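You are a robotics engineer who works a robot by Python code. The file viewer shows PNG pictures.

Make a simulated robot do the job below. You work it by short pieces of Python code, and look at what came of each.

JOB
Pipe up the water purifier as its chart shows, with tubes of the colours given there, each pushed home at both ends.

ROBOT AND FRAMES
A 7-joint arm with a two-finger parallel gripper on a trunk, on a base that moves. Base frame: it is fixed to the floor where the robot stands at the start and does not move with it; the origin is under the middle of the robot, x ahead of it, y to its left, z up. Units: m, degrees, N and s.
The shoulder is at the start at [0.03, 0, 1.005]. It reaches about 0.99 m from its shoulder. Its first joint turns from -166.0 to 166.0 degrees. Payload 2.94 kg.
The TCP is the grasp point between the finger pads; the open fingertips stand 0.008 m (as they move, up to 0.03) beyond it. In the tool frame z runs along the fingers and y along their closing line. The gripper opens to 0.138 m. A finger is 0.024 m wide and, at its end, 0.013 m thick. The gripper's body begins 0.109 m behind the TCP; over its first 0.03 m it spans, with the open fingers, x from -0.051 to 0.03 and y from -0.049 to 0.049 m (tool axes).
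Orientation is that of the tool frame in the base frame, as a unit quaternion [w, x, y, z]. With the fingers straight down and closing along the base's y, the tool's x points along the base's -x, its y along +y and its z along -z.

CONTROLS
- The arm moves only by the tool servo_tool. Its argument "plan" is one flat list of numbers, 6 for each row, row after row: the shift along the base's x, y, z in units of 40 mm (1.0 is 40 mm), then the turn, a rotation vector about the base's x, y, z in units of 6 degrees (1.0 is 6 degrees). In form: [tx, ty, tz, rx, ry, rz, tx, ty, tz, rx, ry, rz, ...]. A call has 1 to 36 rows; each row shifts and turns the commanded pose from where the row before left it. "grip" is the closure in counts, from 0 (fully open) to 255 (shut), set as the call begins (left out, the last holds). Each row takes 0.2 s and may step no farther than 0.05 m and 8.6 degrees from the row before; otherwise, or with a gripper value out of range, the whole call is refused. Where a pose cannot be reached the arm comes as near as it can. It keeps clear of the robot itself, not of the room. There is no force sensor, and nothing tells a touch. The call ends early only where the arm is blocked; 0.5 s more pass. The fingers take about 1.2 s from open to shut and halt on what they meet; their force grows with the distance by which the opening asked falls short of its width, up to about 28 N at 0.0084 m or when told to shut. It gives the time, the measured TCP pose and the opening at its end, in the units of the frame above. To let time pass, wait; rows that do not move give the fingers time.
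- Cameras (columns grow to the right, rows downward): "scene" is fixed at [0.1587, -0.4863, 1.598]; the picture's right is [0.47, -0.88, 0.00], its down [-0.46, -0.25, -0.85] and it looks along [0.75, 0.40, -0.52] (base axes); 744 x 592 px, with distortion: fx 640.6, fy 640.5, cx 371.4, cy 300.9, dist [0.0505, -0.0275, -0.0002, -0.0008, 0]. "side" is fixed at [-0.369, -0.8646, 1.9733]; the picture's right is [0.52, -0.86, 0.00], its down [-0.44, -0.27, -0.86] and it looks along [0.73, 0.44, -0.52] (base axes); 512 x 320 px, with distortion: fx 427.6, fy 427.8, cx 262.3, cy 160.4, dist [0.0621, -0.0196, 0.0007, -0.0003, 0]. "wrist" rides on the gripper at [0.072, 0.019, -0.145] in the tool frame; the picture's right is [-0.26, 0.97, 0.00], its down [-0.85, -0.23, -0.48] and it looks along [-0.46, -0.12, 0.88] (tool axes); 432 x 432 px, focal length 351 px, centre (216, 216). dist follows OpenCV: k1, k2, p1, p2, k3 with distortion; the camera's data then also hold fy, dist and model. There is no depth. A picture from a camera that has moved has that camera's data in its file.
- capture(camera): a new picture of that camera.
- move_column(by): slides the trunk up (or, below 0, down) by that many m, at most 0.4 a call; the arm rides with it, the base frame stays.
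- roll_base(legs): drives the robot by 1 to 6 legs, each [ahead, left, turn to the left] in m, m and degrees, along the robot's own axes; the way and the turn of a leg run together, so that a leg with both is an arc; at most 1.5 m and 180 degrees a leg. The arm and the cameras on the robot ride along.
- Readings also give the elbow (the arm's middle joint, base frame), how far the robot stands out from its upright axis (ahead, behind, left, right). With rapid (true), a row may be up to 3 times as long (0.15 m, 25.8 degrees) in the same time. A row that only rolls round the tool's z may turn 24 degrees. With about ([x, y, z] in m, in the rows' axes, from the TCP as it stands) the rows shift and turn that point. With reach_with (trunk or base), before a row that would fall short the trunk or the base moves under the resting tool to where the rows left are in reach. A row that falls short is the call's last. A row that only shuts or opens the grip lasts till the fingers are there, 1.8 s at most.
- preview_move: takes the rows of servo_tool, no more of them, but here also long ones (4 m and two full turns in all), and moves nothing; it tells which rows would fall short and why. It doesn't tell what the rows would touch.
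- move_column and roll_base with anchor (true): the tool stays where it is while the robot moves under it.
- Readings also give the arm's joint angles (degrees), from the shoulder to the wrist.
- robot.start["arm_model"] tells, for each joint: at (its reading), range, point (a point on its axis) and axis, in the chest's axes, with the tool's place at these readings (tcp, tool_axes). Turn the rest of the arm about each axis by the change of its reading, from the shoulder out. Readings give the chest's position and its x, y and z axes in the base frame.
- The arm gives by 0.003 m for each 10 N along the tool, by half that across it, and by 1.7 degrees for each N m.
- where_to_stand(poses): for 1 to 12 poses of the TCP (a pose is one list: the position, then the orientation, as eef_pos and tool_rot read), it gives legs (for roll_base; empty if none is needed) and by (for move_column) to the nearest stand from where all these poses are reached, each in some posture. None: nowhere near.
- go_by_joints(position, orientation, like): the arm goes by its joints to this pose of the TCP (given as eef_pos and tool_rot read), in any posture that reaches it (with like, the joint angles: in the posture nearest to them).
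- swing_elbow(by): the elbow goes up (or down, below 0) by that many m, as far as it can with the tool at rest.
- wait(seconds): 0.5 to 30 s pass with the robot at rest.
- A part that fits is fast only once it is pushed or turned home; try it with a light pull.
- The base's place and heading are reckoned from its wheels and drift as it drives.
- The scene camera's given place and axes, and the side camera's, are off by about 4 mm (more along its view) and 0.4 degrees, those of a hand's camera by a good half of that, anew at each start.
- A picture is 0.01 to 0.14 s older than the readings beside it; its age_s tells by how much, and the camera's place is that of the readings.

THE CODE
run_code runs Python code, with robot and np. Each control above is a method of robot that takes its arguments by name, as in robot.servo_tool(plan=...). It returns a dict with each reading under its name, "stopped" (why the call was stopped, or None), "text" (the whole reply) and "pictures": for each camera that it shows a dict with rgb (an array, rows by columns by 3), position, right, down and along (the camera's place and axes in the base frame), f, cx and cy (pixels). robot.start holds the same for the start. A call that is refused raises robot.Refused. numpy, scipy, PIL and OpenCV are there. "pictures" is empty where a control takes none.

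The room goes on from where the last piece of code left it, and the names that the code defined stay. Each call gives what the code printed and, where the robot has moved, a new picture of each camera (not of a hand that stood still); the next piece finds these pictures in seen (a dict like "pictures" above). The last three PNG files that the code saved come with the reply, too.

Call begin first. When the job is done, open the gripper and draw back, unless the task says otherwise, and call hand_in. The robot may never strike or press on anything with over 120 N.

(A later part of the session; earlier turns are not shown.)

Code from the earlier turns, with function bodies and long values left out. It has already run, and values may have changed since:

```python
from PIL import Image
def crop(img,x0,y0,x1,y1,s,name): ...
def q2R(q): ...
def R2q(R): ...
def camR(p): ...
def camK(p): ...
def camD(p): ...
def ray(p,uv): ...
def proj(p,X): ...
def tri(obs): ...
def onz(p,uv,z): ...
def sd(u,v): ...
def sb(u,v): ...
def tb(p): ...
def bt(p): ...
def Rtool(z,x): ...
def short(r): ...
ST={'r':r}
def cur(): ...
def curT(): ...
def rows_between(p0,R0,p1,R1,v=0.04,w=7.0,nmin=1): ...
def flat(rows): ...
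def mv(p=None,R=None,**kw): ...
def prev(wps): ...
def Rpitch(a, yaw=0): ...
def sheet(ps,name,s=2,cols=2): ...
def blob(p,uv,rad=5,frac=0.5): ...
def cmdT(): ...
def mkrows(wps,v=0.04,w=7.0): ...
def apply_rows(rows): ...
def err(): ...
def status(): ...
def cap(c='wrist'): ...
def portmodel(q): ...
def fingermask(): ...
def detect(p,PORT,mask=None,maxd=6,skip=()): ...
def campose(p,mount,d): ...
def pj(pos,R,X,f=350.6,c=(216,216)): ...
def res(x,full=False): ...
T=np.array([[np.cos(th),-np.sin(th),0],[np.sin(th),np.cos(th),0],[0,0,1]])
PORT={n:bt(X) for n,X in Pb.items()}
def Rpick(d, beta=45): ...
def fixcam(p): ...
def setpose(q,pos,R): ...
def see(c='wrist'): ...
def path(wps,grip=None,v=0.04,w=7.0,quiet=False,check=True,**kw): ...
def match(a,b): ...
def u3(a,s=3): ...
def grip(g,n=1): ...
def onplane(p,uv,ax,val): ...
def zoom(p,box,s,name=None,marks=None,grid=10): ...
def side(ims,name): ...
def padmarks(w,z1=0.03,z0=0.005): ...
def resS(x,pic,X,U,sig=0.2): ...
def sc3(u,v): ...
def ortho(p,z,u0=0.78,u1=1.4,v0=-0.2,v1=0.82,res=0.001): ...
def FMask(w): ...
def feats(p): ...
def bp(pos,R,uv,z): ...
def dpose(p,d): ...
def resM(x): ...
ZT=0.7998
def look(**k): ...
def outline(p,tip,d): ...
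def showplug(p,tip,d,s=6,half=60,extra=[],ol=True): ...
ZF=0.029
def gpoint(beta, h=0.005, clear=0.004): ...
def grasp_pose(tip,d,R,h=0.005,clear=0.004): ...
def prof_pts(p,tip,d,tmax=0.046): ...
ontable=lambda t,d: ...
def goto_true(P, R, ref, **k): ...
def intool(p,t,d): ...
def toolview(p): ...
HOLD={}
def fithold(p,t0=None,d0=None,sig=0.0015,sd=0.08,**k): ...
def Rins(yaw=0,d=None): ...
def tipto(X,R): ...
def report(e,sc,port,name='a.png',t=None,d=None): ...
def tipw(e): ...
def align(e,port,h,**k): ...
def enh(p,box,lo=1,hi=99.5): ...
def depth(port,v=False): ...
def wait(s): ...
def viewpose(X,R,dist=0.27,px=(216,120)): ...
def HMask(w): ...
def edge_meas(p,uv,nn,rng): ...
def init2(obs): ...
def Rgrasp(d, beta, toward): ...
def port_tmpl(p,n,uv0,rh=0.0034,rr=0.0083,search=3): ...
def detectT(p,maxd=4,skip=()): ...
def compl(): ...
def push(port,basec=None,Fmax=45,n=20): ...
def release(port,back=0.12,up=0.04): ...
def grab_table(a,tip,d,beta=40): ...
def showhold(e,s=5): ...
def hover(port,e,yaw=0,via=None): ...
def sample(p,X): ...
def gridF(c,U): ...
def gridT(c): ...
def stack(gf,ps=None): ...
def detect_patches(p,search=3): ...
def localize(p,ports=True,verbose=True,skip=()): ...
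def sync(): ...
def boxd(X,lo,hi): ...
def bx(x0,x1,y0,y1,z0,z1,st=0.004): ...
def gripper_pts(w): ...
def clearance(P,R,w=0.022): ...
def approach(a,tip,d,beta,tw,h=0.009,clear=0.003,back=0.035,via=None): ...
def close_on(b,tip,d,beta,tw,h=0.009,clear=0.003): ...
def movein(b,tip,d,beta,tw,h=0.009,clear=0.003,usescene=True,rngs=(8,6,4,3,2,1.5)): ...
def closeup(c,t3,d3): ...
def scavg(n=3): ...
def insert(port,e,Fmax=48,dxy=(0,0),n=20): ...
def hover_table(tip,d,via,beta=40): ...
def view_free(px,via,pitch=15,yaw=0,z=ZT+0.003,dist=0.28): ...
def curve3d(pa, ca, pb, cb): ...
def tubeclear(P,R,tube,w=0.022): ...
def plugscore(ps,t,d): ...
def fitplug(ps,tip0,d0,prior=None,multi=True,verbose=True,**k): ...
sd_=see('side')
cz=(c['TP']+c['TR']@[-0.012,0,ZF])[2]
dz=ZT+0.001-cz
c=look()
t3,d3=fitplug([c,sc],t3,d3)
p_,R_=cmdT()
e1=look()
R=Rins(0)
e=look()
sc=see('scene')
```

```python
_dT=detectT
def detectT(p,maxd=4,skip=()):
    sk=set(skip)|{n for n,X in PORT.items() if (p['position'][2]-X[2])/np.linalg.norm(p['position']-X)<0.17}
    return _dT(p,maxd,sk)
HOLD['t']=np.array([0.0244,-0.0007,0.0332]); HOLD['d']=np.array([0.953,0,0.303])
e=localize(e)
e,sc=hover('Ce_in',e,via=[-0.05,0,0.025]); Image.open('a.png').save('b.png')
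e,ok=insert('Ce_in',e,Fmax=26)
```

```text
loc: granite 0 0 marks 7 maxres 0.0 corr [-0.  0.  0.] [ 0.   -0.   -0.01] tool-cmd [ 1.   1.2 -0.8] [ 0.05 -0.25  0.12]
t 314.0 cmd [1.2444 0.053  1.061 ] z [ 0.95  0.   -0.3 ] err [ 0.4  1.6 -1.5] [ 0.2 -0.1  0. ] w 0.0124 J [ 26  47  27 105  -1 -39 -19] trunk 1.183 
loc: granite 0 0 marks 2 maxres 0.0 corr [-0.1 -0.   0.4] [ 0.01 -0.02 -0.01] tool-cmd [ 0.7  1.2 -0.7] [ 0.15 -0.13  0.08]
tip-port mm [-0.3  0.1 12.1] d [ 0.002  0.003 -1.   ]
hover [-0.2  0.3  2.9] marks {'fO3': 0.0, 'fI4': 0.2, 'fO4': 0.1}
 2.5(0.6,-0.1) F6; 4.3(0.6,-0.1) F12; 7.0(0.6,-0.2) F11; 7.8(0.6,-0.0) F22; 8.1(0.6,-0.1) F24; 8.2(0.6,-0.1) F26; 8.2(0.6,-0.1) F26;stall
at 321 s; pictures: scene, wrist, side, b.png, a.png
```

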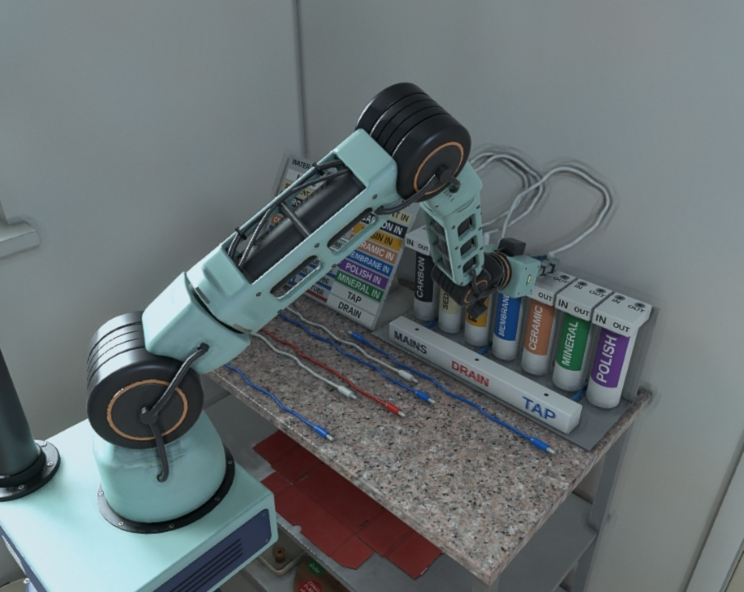

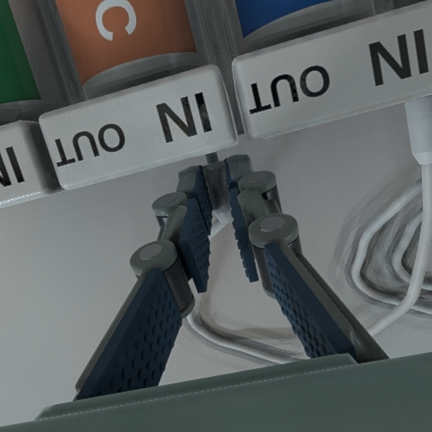

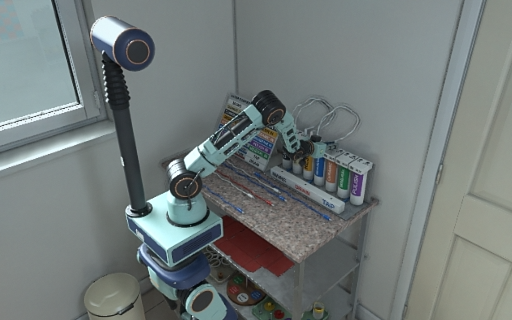

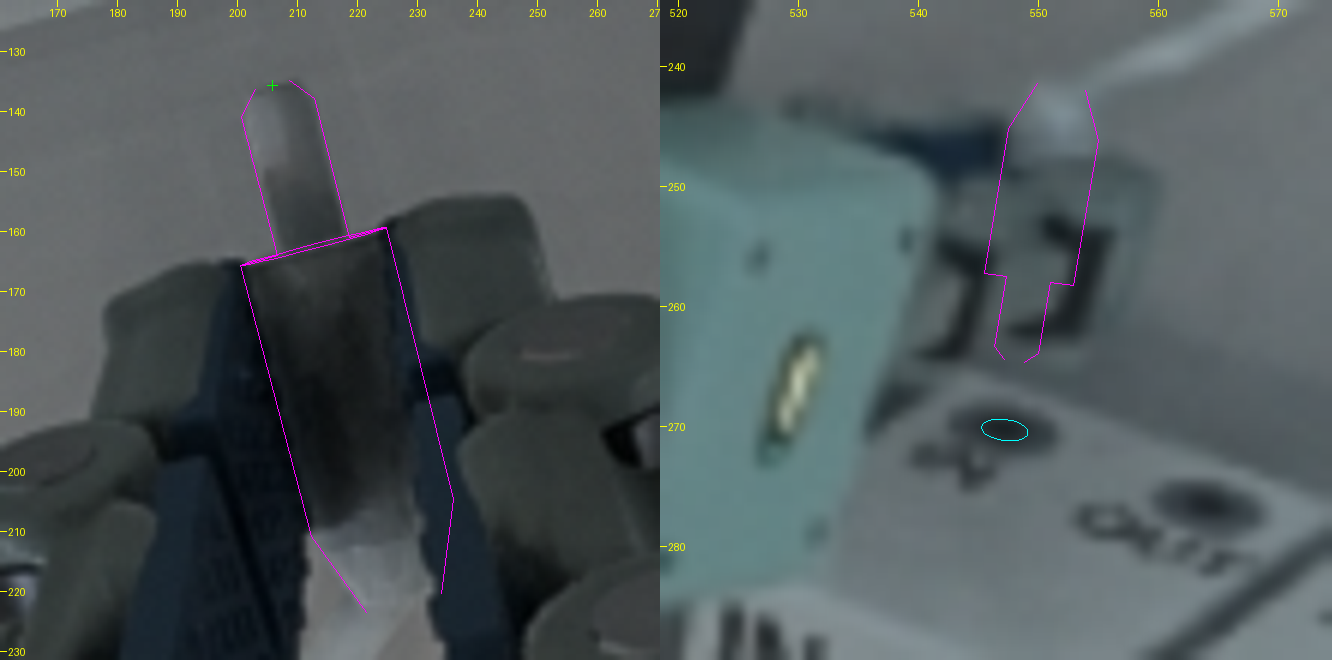

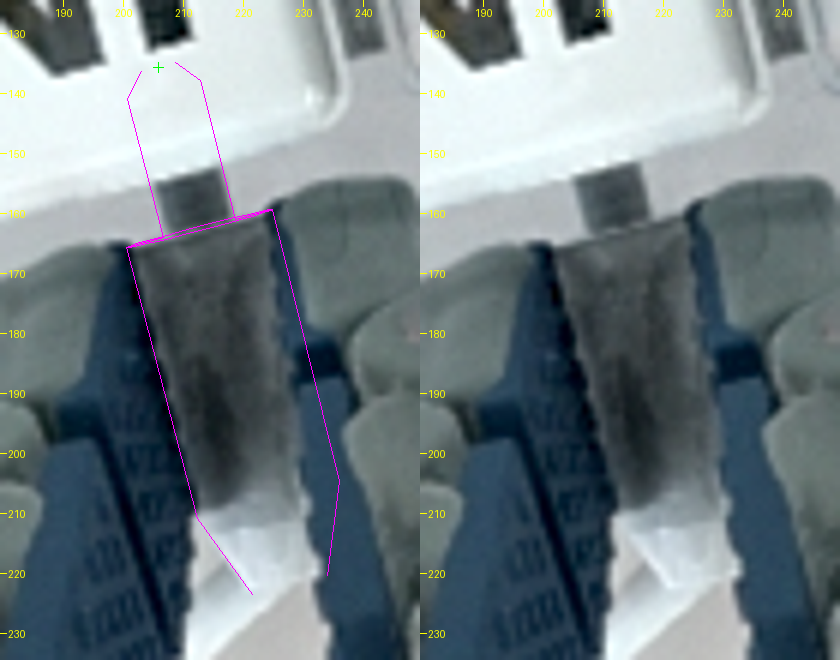

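```python
def regrasp(port,dep,beta=45,yaw=0):
    tipP=PORT[port]+[0,0,-dep]; dP=np.array([0,0,-1.])
    grip(216); e=look(skip=[port],verbose=False)
    R=Rpitch(beta,yaw); P,g,dt=grasp_pose(tipP,dP,R,h=0.008,clear=0.0035); P=P-R@[0,-0.0006,0]
    goto_true(P+[-0.002,0,0.002],R,e,v=0.006,w=3,quiet=True); c=look(skip=[port],verbose=False)
    goto_true(P,R,c,v=0.006,w=3); c=look(skip=[port])
    t3,d3=fitplug([c],tipP,dP,lambda t,dd:list((t-tipP)[:2]/0.0002)+list(dd[:2]/0.01),multi=False); print('standing plug',((t3-PORT[port])*1000).round(1))
    side([showplug(c,tipP,dP,6)],'b.png')
    assert abs(t3[2]-tipP[2])<0.0015
    grip(255); c2=look(skip=[port],verbose=False); HOLD['t'],HOLD['d']=intool(c2,tipP,dP)
regrasp('Ce_in',0.0082)
e,ok=push('Ce_in',None,Fmax=48); print(ok)
```

```text
grip 216 w 0.0214 
t 325.2 cmd [1.2488 0.0521 1.0538] z [ 0.71 -0.01 -0.71] err [ 0.3  3.3 -0.5] [ 0.1 -0.1  0.5] w 0.0214 J [  5  41   1  88  19   7 -23] trunk 1.183 
loc: granite 0 0 marks 13 maxres 0.4 corr [-0.5 -0.8  0.3] [-0.04 -0.05  0.02] tool-cmd [0.1 2.2 0. ] [ 0.03 -0.06  0.43]
plug tip [1.2698 0.0533 1.0067] d [-0.011  0.004 -1.   ] score 21/60
standing plug [ 0.1 -0.1 -8.3]
grip 255 w 0.0124 
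 8.2(-0.0,0.0) F0; 8.2(0.0,-0.0) F13; 8.4(0.0,-0.0) F24; 9.4(0.1,-0.0) F32; 9.9(0.1,-0.1) F37; 13.6(0.0,-0.1) F28; 13.8(0.0,-0.1) F33; 13.8(0.1,-0.1) F39;
pull test: depth 13.8 -> 13.8, F~-8
True
at 335 s; pictures: scene, wrist, side, b.png, a.png
```

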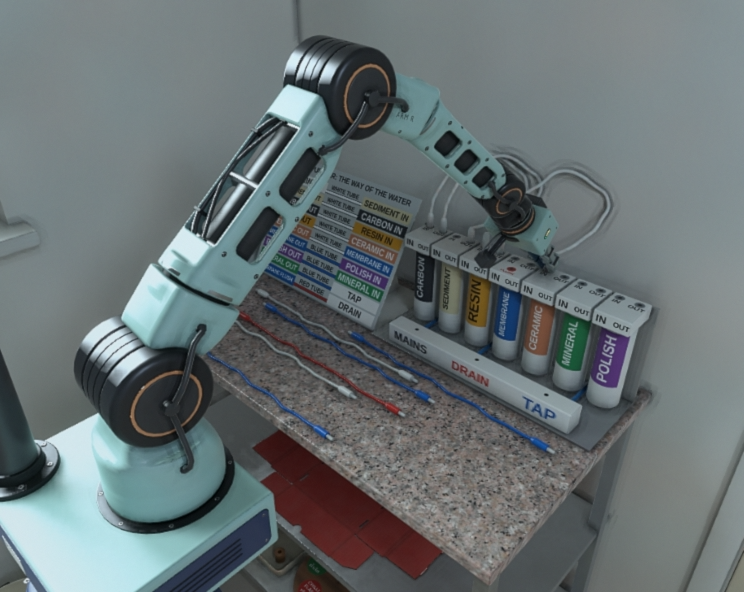

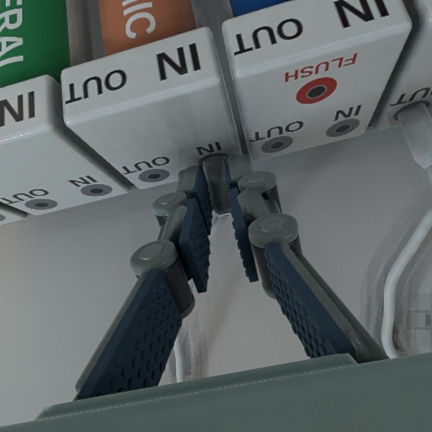

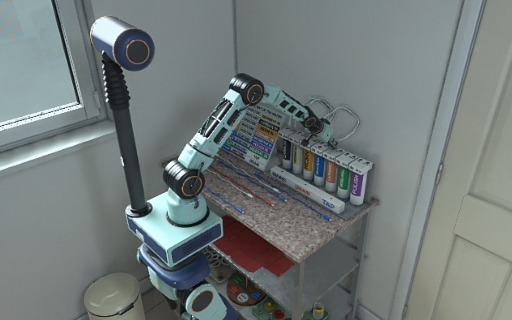

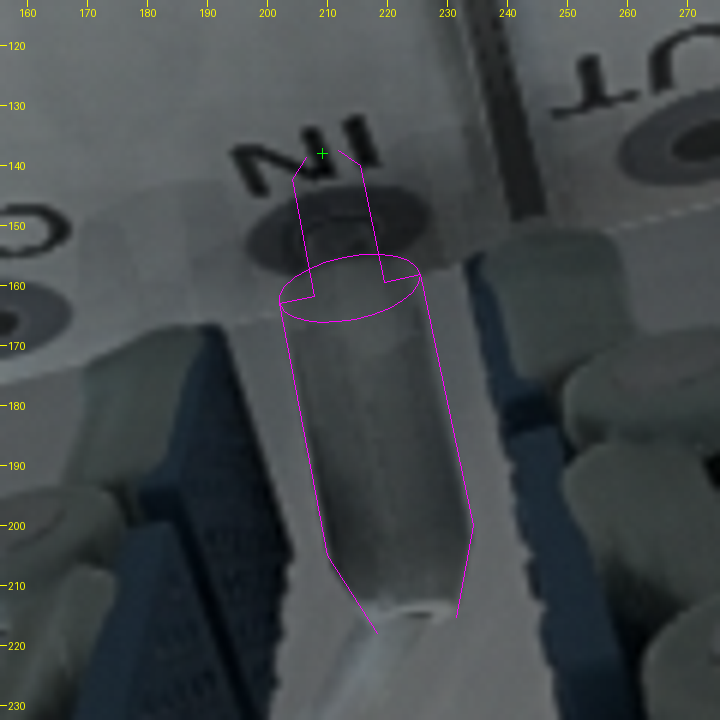

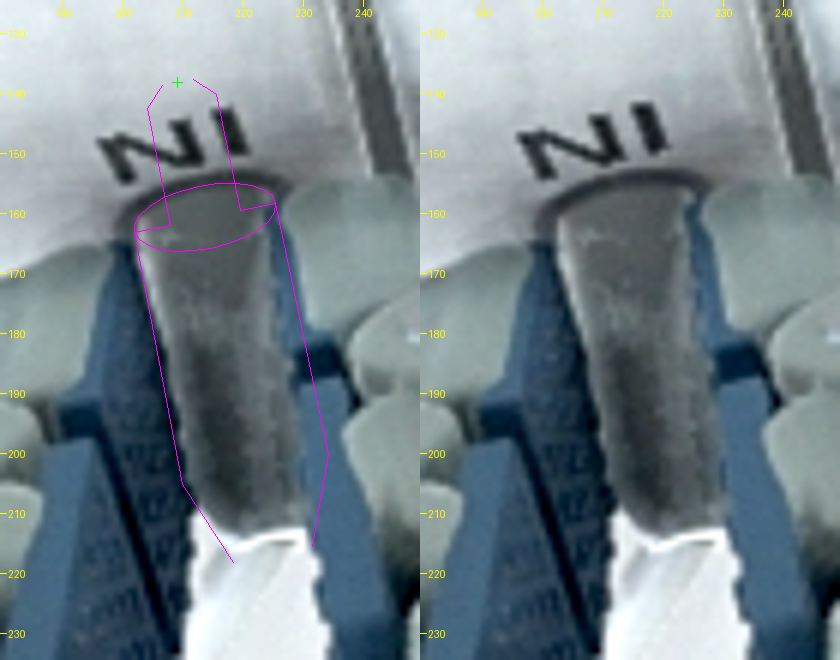

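```python
release('Ce_in'); sync()
tip=np.array([1.0871,0.4053,ZT+0.0065]); d=np.array([0.03,1,0]); d/=np.linalg.norm(d)
for beta in (40,45,50):
    R=Rpick(d,beta); P,g,dt=grasp_pose(tip,d,R); print(beta,clearance(P,R))
a,tip,d=hover_table(tip,d,[([1.02,0.1,1.06],Rpitch(20,0)),([1.0,0.25,1.0],Rpitch(0,-80))],beta=45); print(ST['r']['elbow'])
```

```text
grip 216 w 0.0212 
t 338.3 cmd [1.1288 0.0532 1.0882] z [ 0.71 -0.01 -0.71] err [ 1.8  2.7 -1. ] [ 0.1 -0.1  0.1] w 0.0212 J [ 15  22  11 113  18   0 -24] trunk 1.184 
40 {'finger': ('table', 1.5), 'knuckle': ('bar', 2.2), 'body': ('bar', 10.1), 'cam': ('chart', 79.0)}
45 {'finger': ('table', 1.5), 'knuckle': ('bar', 3.3), 'body': ('bar', 21.3), 'cam': ('heads', 78.8)}
50 {'finger': ('table', 1.5), 'knuckle': ('bar', 8.0), 'body': ('bar', 31.9), 'cam': ('heads', 78.4)}
{'finger': ('table', 1.5), 'knuckle': ('bar', 3.3), 'body': ('bar', 21.3), 'cam': ('heads', 78.8)}
t 343.4 cmd [1.0857 0.3581 0.8703] z [ 0.02  0.71 -0.71] err [ 0.1 -0.1  0.1] [ 0.1 -0.   0.1] w 0.0212 J [-7 63  0 78 63 52 51] trunk 1.184 
loc: granite 269 235 marks 0 maxres 0 corr [ 1.2 -1.9  0.6] [0.08 0.02 0.04] tool-cmd [ 0.7 -2.4  0.7] [0.12 0.05 0.07]
plug tip [1.0857 0.398  0.8063] d [ 0.026  1.    -0.004] score 36/60
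[0.8435, -0.0747, 1.3126]
at 343 s; pictures: scene, wrist, side, a.png
```

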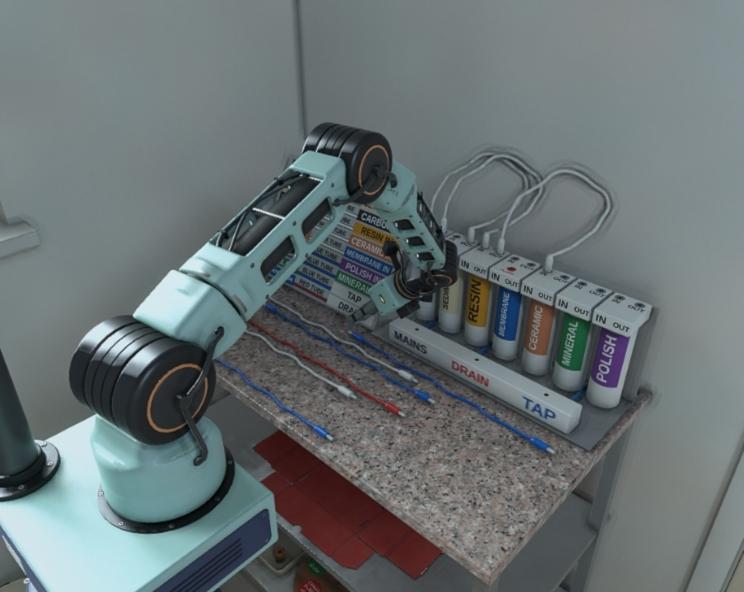

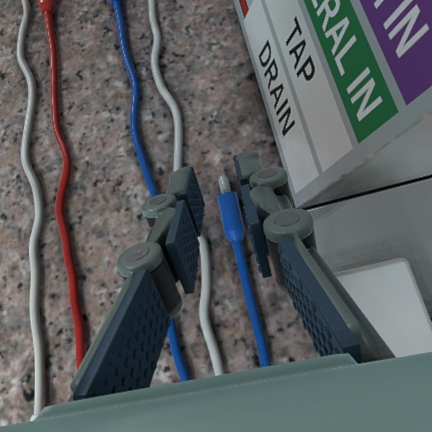

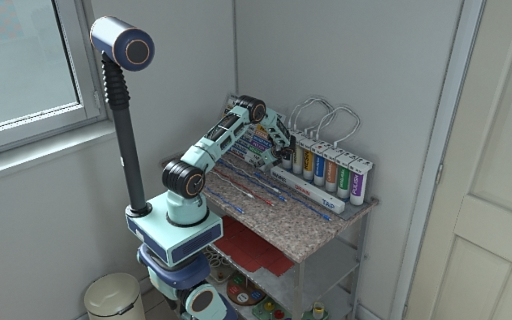

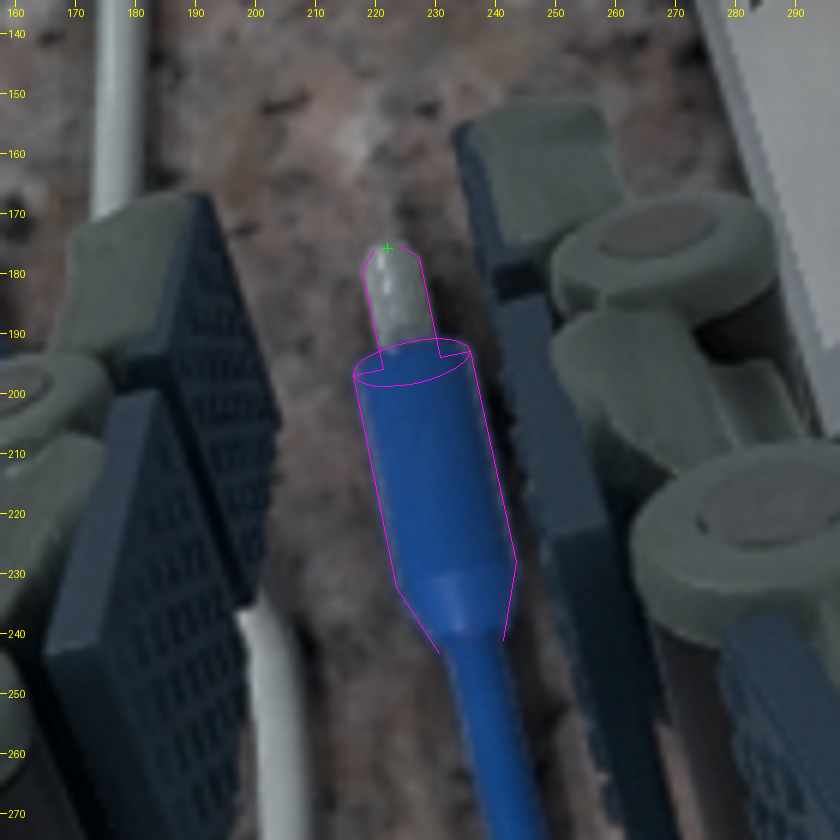

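```python
for uv in [(177,160),(178,140),(203,245),(205,270),(204,300)]: print(uv,onz(a,uv,ZT+0.003))
for beta in (45,50,55):
    R=Rpick(d,beta); P,g,dt=grasp_pose(tip,d,R); print(beta,clearance(P,R),P+R@[-0.012,0,ZF])
ortho(a,ZT+0.003,u0=1.02,u1=1.14,v0=0.29,v1=0.45,res=0.0002).save('a.png')
```

```text
(177, 160) [1.0566 0.4207 0.8028]
(178, 140) [1.0602 0.4361 0.8028]
(203, 245) [1.0626 0.3555 0.8028]
(205, 270) [1.0605 0.3391 0.8028]
(204, 300) [1.0561 0.3209 0.8028]
45 {'finger': ('table', 1.6), 'knuckle': ('bar', 2.9), 'body': ('bar', 21.9), 'cam': ('heads', 79.8)} [1.0848 0.3628 0.8014]
50 {'finger': ('table', 1.6), 'knuckle': ('bar', 4.0), 'body': ('bar', 32.5), 'cam': ('heads', 79.5)} [1.0848 0.3614 0.8014]
55 {'finger': ('table', 1.6), 'knuckle': ('bar', 7.7), 'body': ('bar', 42.5), 'cam': ('heads', 79.3)} [1.0847 0.3601 0.8014]
at 343 s; pictures: a.png
```

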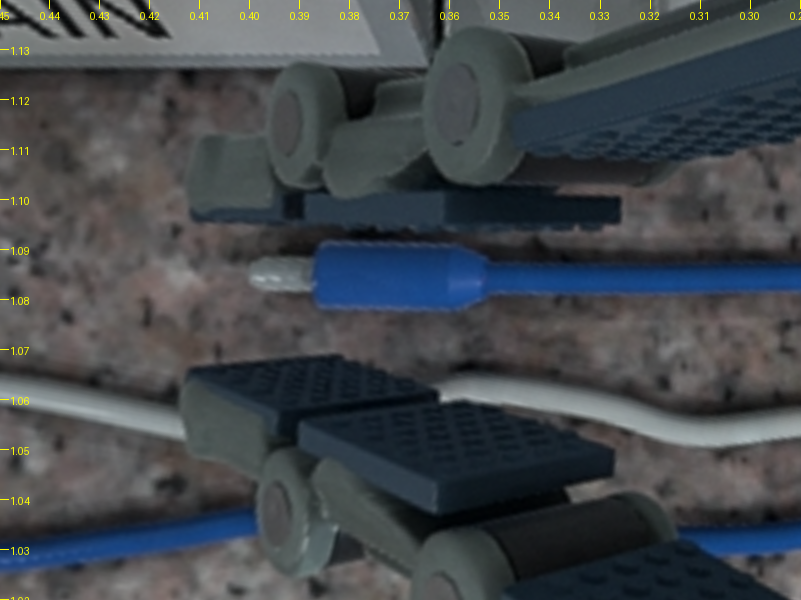

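```python
def grab_table(a,tip,d,beta=40,yoff=0.0,check=True):
    def plan(tip,d):
        tip=np.array(tip);d=np.array(d); tip[2]=ZT+0.0065; d[2]=0; d/=np.linalg.norm(d)
        R=Rpick(d,beta); P,g,dt=grasp_pose(tip,d,R,h=0.0059,clear=0.0035); return P-R@[0,-0.0006-yoff,0],R
    P,R=plan(tip,d); goto_true(P+[0,0,0.014],R,a,v=0.015,quiet=True); b=look(verbose=False); tip,d=fitplug([b],tip,d,ontable)
    P,R=plan(tip,d); goto_true(P,R,b,v=0.005,quiet=True); c=look(); t3,d3=fitplug([c],tip,d,ontable)
    cz=(c['TP']+c['TR']@[-0.012,0,ZF])[2]-ZT; print(intool(c,t3,d3),'corner mm',round(cz*1000,1))
    side([showplug(c,t3,d3,6)],'a.png')
    if check: assert cz<0.0024,'blocked'
    if yoff: mv(cmdT()[0]-R@[0,yoff,0],None,v=0.003,quiet=True)
    w=grip(255); c2=look(verbose=False); ti,di=intool(c,t3,d3); ti[1]=-0.0006; di[1]=0
    t4,d4=fitplug([c2],c2['TP']+c2['TR']@ti,c2['TR']@di,ontable,multi=False); HOLD['t'],HOLD['d']=intool(c2,t4,d4); print(HOLD['t'],HOLD['d'])
    assert 0.0118<w<0.015
    return c,c2,t3,d3
grip(224); a=look()
c,c2,t3,d3=grab_table(a,tip,d,beta=48,yoff=0.001)
sync(); p_,R_=cmdT()
path([(p_+[0,0,0.02],None,0.01),(p_+[-0.04,-0.03,0.12],None,0.025)]); e1=see()
side([showplug(c,t3,d3,5,55),showhold(c2),showhold(e1)],'a.png')
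```

```text
grip 224 w 0.0162 
loc: granite 277 245 marks 0 maxres 0 corr [ 0.5 -1.9  0.6] [ 0.1   0.01 -0.03] tool-cmd [ 1.  -2.8  0.4] [ 0.24  0.04 -0.  ]
plug tip [1.0857 0.3981 0.8065] d [0.027 1.    0.003] score 35/60
loc: granite 198 182 marks 0 maxres 0 corr [ 1.6 -1.6  0.3] [ 0.03 -0.    0.06] tool-cmd [ 0.6 -2.9  1.6] [ 0.18 -0.11 -0.  ]
plug tip [1.0857 0.3981 0.8065] d [0.019 1.    0.006] score 30/60
(array([ 0.0191, -0.0019,  0.0483]), array([ 0.7492, -0.0074,  0.6623])) corner mm 0.4
grip 255 w 0.0137 
plug tip [1.0854 0.3983 0.8065] d [0.021 1.    0.003] score 37/60
[ 0.0189 -0.0008  0.0479] [ 0.7469 -0.006   0.665 ]
t 348.9 cmd [1.0444 0.3241 0.9487] z [ 0.02  0.67 -0.75] err [-2.4 -0.4  0.9] [-0.1 -0.1 -0. ] w 0.0137 J [-7 48 -4 93 61 53 52] trunk 1.185
at 349 s; pictures: scene, wrist, side, a.png
```

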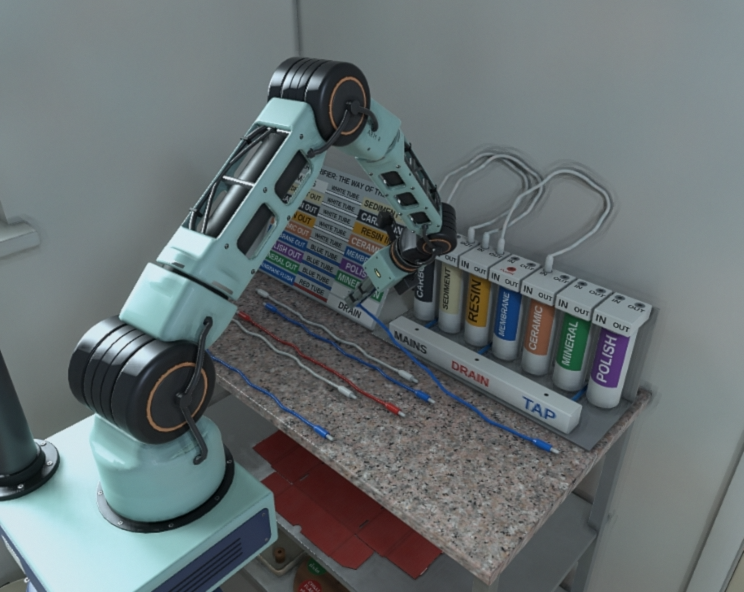

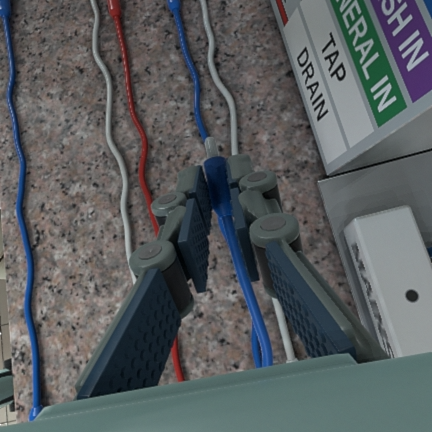

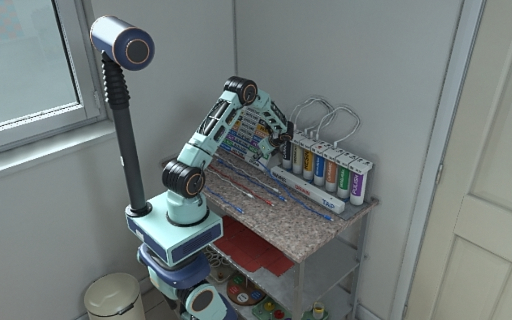

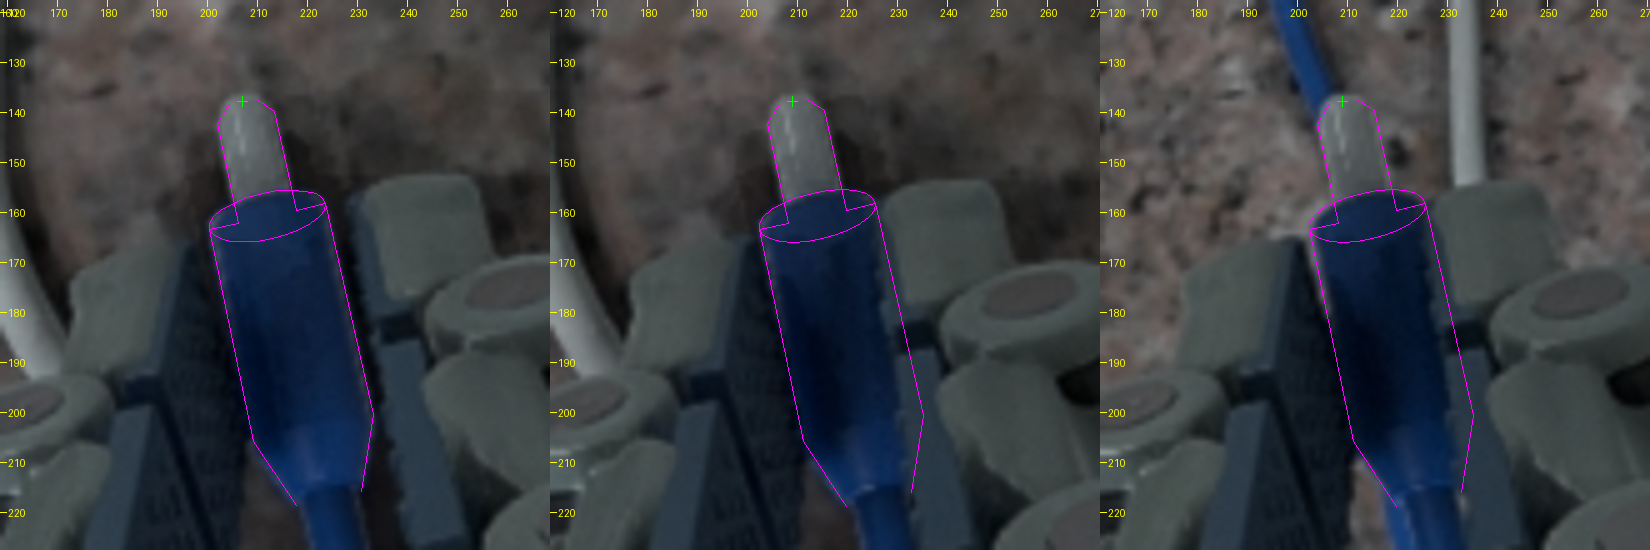

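```python
sync(); p_,R_=cmdT()
path([(tipto([0.98,0.28,1.12],R_),None),(tipto([0.93,0.2,1.27],R_),None)],v=0.018); wait(1.5)
sc=see('scene'); sd_=see('side')
```

```text
t 354.0 cmd [0.9294 0.154  1.2932] z [ 0.02  0.66 -0.75] err [ 2.4 -2.1 -0.1] [0. 0. 0.] w 0.0137 J [  4  10 -14  92  42  92  69] trunk 1.185
at 356 s; pictures: scene, wrist, side
```

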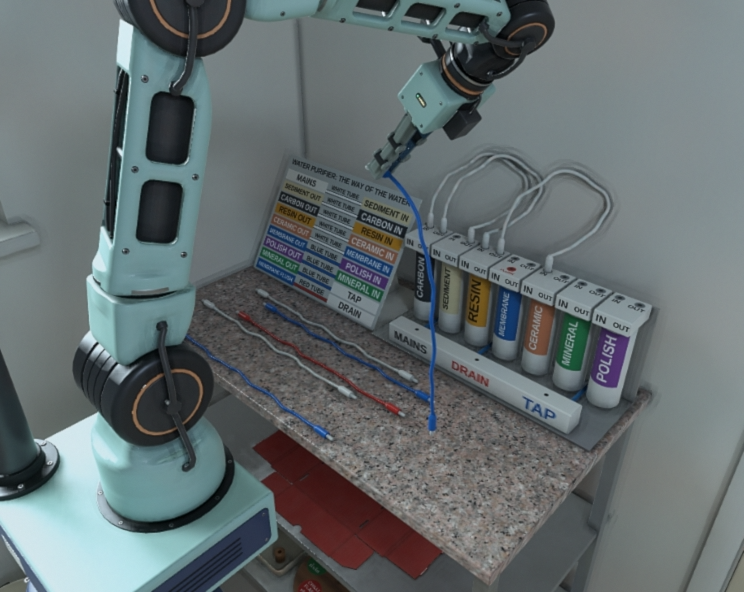

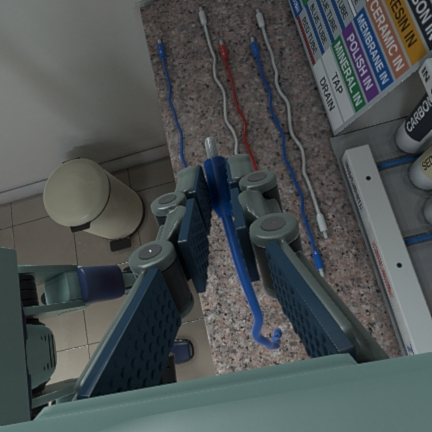

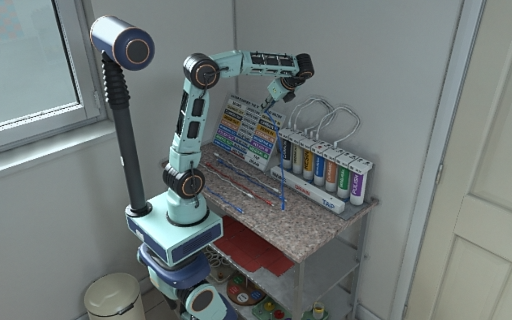

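```python
sync(); p_,R_=cmdT(); R=Rins(0)
path([(tipto([0.93,0.14,1.24],R_),None,0.012),(tipto([0.94,0.16,1.17],R_),None,0.012),(tipto([1.03,0.16,1.02],R),R,0.012)],w=5)
e=look(); sc1=see('scene')
e,sc=hover('M_out',e,via=[-0.09,-0.005,0.012])
side([zoom(sc1,(340,130,640,520),2,grid=20),zoom(sc,(340,130,640,520),2,grid=20)],'b.png')
```

```text
t 364.2 cmd [1.0068 0.1605 1.066 ] z [ 0.75  0.   -0.66] err [-1.   0.  -1.6] [ 0.  -0.4 -0.3] w 0.0137 J [-72  24 -67 139 -28 -20  48] trunk 1.183 
loc: granite 8 8 marks 3 maxres 5.5 corr [ 0.1 -0.3  0.4] [-0.03 -0.02 -0.03] tool-cmd [-0.9 -0.3 -0.8] [-0.04 -0.46 -0.36]
t 369.6 cmd [1.2474 0.0892 1.0737] z [ 0.75  0.   -0.66] err [-0.4  0.1 -0.6] [ 0.  -0.3 -0. ] w 0.0137 J [-21  42 -31  91 -90 -16 104] trunk 1.184 
loc: granite 0 0 marks 12 maxres 0.5 corr [-0.1 -0.8 -0.3] [0.   0.06 0.07] tool-cmd [-1.6 -0.4 -0.4] [ 0.04 -0.22  0.18]
tip-port mm [-0.5 -0.  12.5] d [ 0.004  0.001 -1.   ]
at 371 s; pictures: scene, wrist, side, a.png, b.png
```

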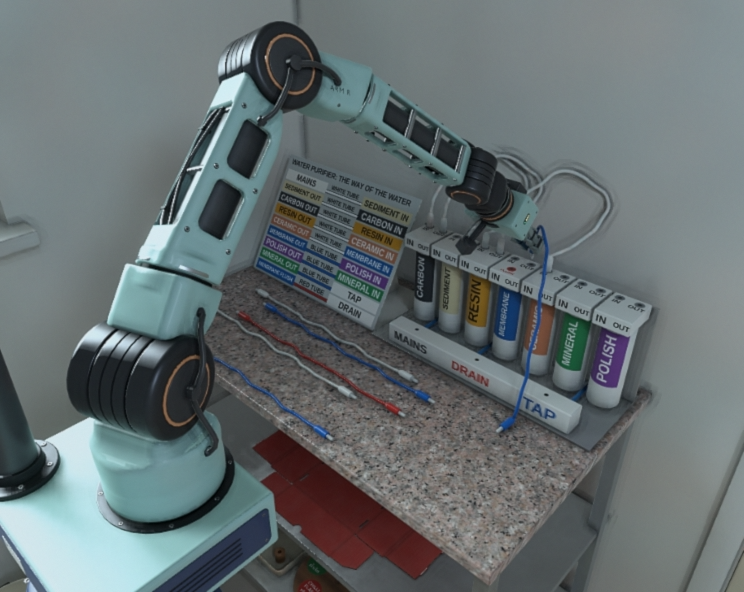

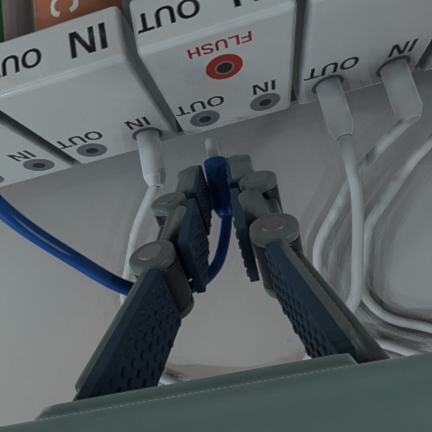

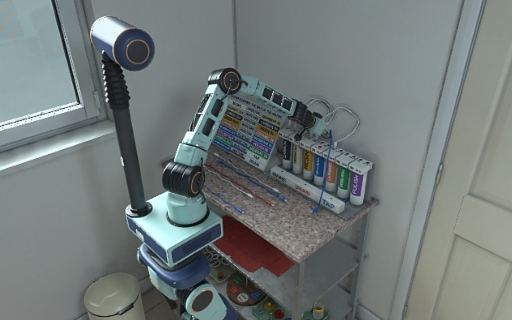

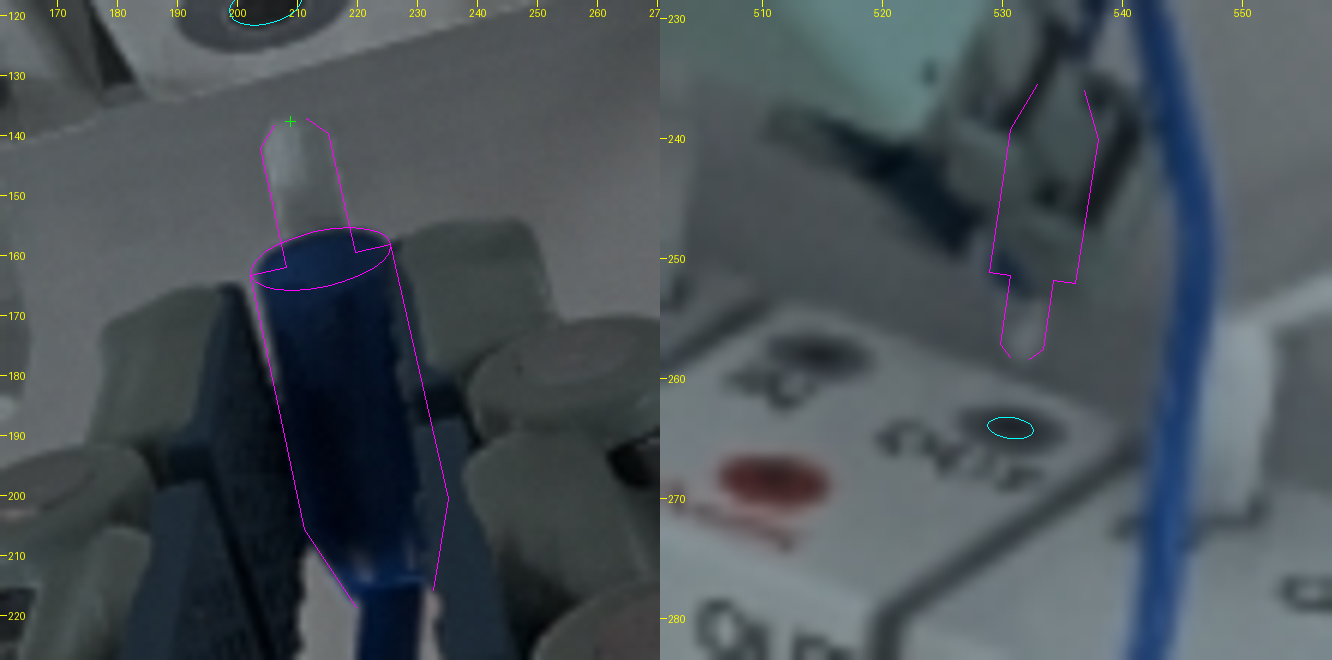

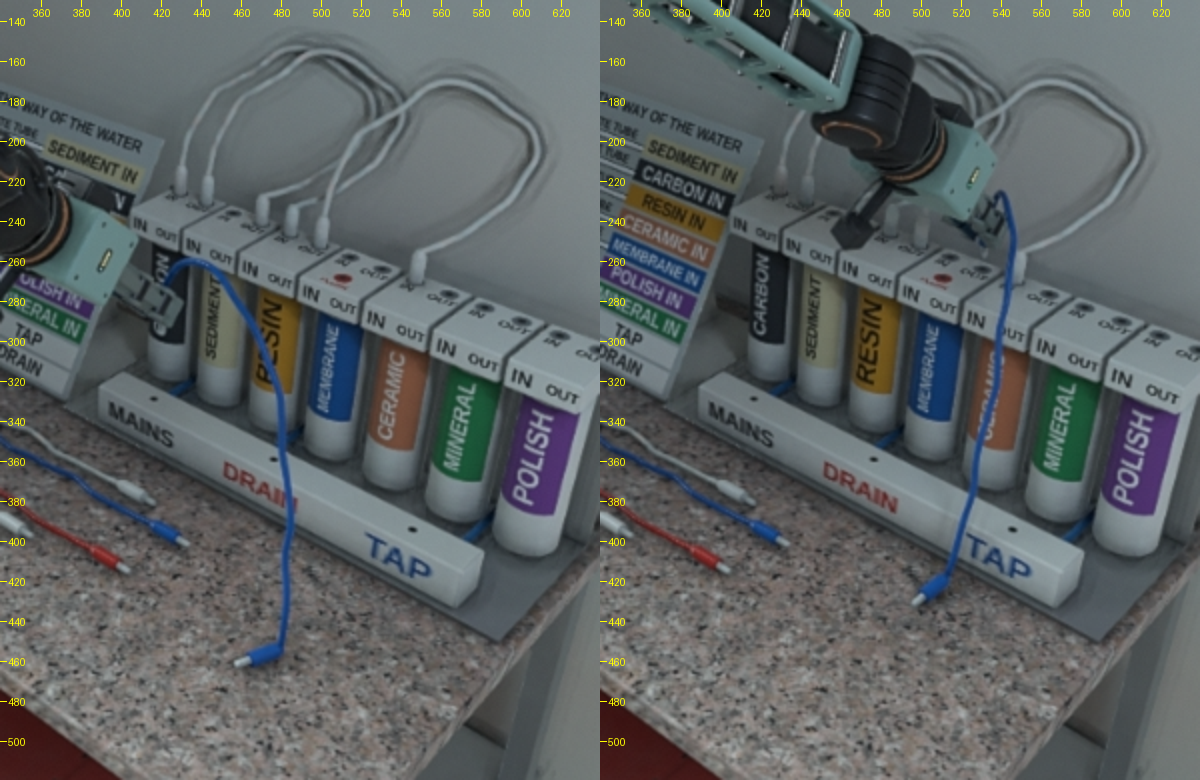

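```python
e,ok=insert('M_out',e); print(ok); status()
```

```text
hover [ 0.2 -0.4  3.1] marks {'M_in': 0.2, 'Ce_out': 0.1, 'Mi_in': 0.0, 'FL': 0.4, 'tO2': 0.2, 'tI3': 0.1, 'tO3': 0.0, 'fO3': 0.2, 'tI4': 0.3, 'tO4': 0.1, 'fI4': 0.1}
 3.3(0.0,-0.2) F1; 4.6(0.1,-0.1) F8; 7.4(0.0,-0.2) F9; 8.2(0.1,-0.2) F18; 8.9(0.1,-0.2) F28; 9.7(0.1,-0.1) F32; 10.2(0.2,-0.2) F36; 13.6(0.2,-0.1) F28; 14.2(0.3,-0.1) F32; 14.3(0.4,-0.1) F38;
pull test: depth 14.3 -> 14.2, F~-8
True
t 388.6 cmd [1.2476 0.0896 1.0469] z [ 0.75  0.   -0.66] err [ 0.1 -0.2 -0.4] [-0.2 -0.2  0. ] w 0.0137 J [-19  44 -29  92 -81 -15  94] trunk 1.184
at 389 s; pictures: scene, wrist, side, a.png
```

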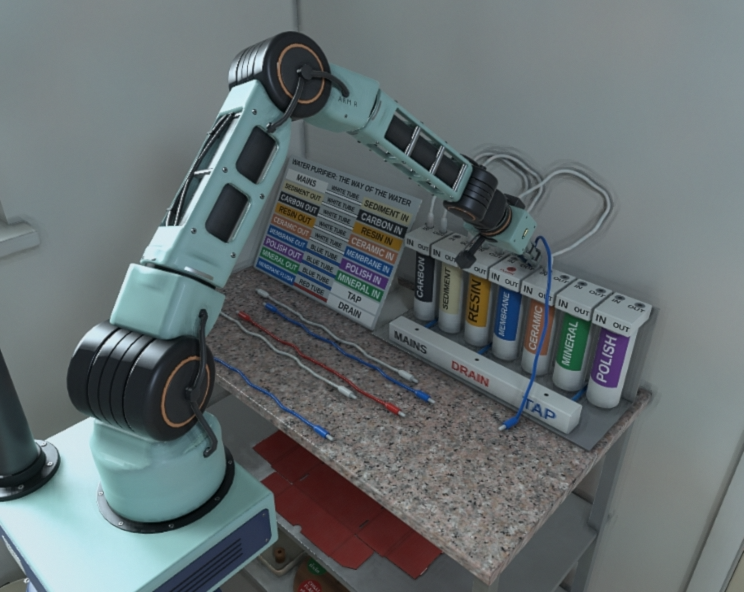

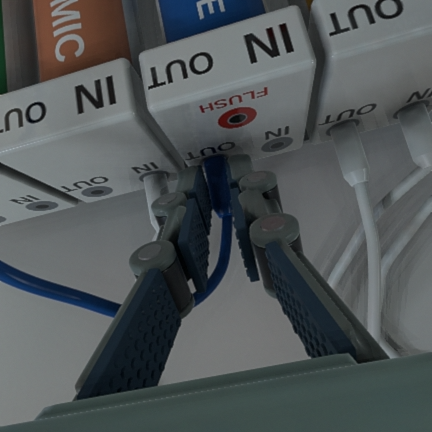

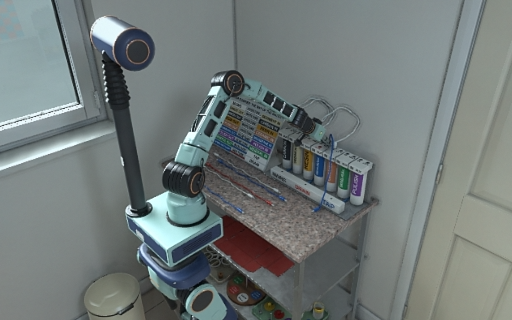

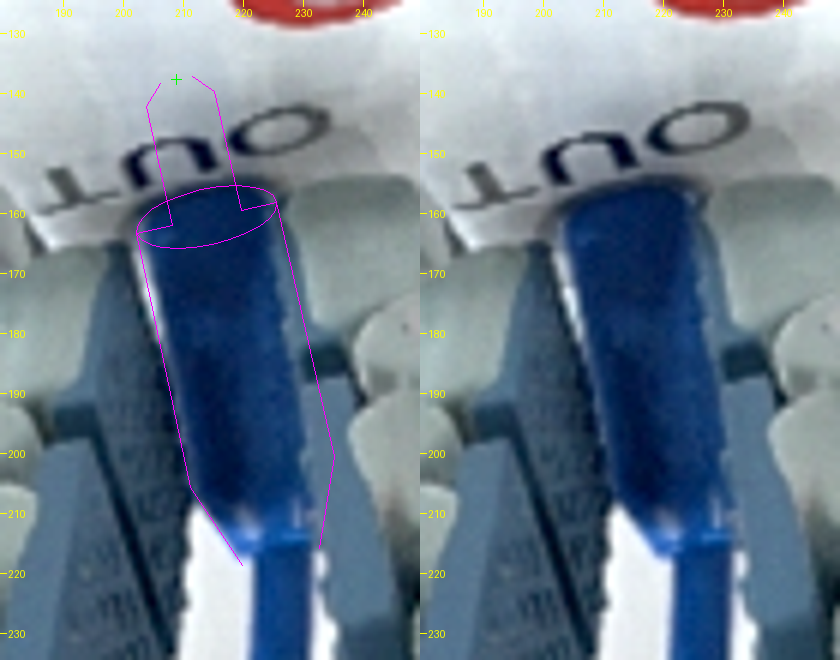

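```python
release('M_out'); sync()
mv([1.0,0.1,1.13],None,v=0.03)
def byjoints(P,R,like):
    r=robot.go_by_joints(position=[float(x) for x in tb(P)],orientation=R2q(T@R),like=[float(x) for x in like]); ST['r']=r; sync(); status()
byjoints([0.98,0.1,1.13],Rpitch(15,0),[0,10,0,110,0,45,0])
```

```text
grip 216 w 0.0213 
t 391.8 cmd [1.1276 0.089  1.0869] z [ 0.75  0.   -0.66] err [-1.9  0.8  0.9] [-0.  -0.2 -0. ] w 0.0213 J [-32  27 -40 117 -61 -17  70] trunk 1.184 
t 394.0 cmd [1.   0.1  1.13] z [ 0.75  0.   -0.66] err [ 1.3 -0.6 -2.8] [-0.2 -0.   0.1] w 0.0213 J [-80   2 -82 138 -21  -7  22] trunk 1.187 
t 397.4 cmd [0.9797 0.1006 1.1291] z [ 0.26  0.   -0.97] err [0. 0. 0.] [0. 0. 0.] w 0.0213 J [ -4   9  -4 111   1  46   0] trunk 1.187
at 397 s; pictures: scene, wrist, side
```

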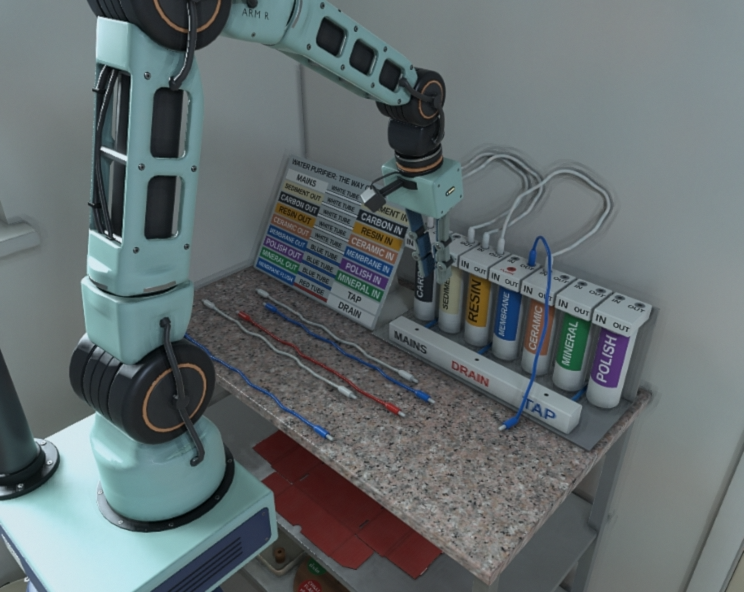

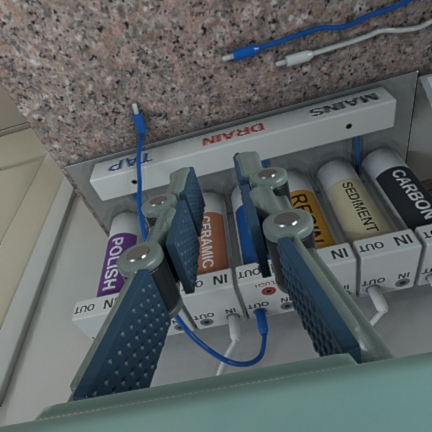

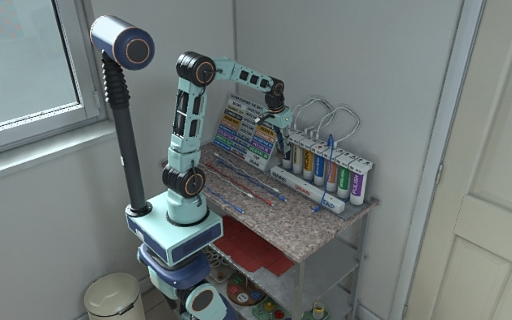

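```python
a,sc=view_free((499.5,429),[],z=ZT+0.0065)
```

```text
[ 1.0549 -0.0111  0.8063]
t 399.5 cmd [ 1.0439 -0.003   0.9486] z [ 0.26 -0.   -0.97] err [ 2.6 -0.4  1.2] [ 0.1 -0.1 -0.2] w 0.0213 J [ 13  35   1 105   6  25 -18] trunk 1.187 
loc: granite 440 440 marks 1 maxres 0.0 corr [-0.2 -0.4  0.4] [0.01 0.   0.02] tool-cmd [-0.8 -0.4  0.4] [-0.    0.12  0.05]
at 400 s; pictures: scene, wrist, side, a.png
```

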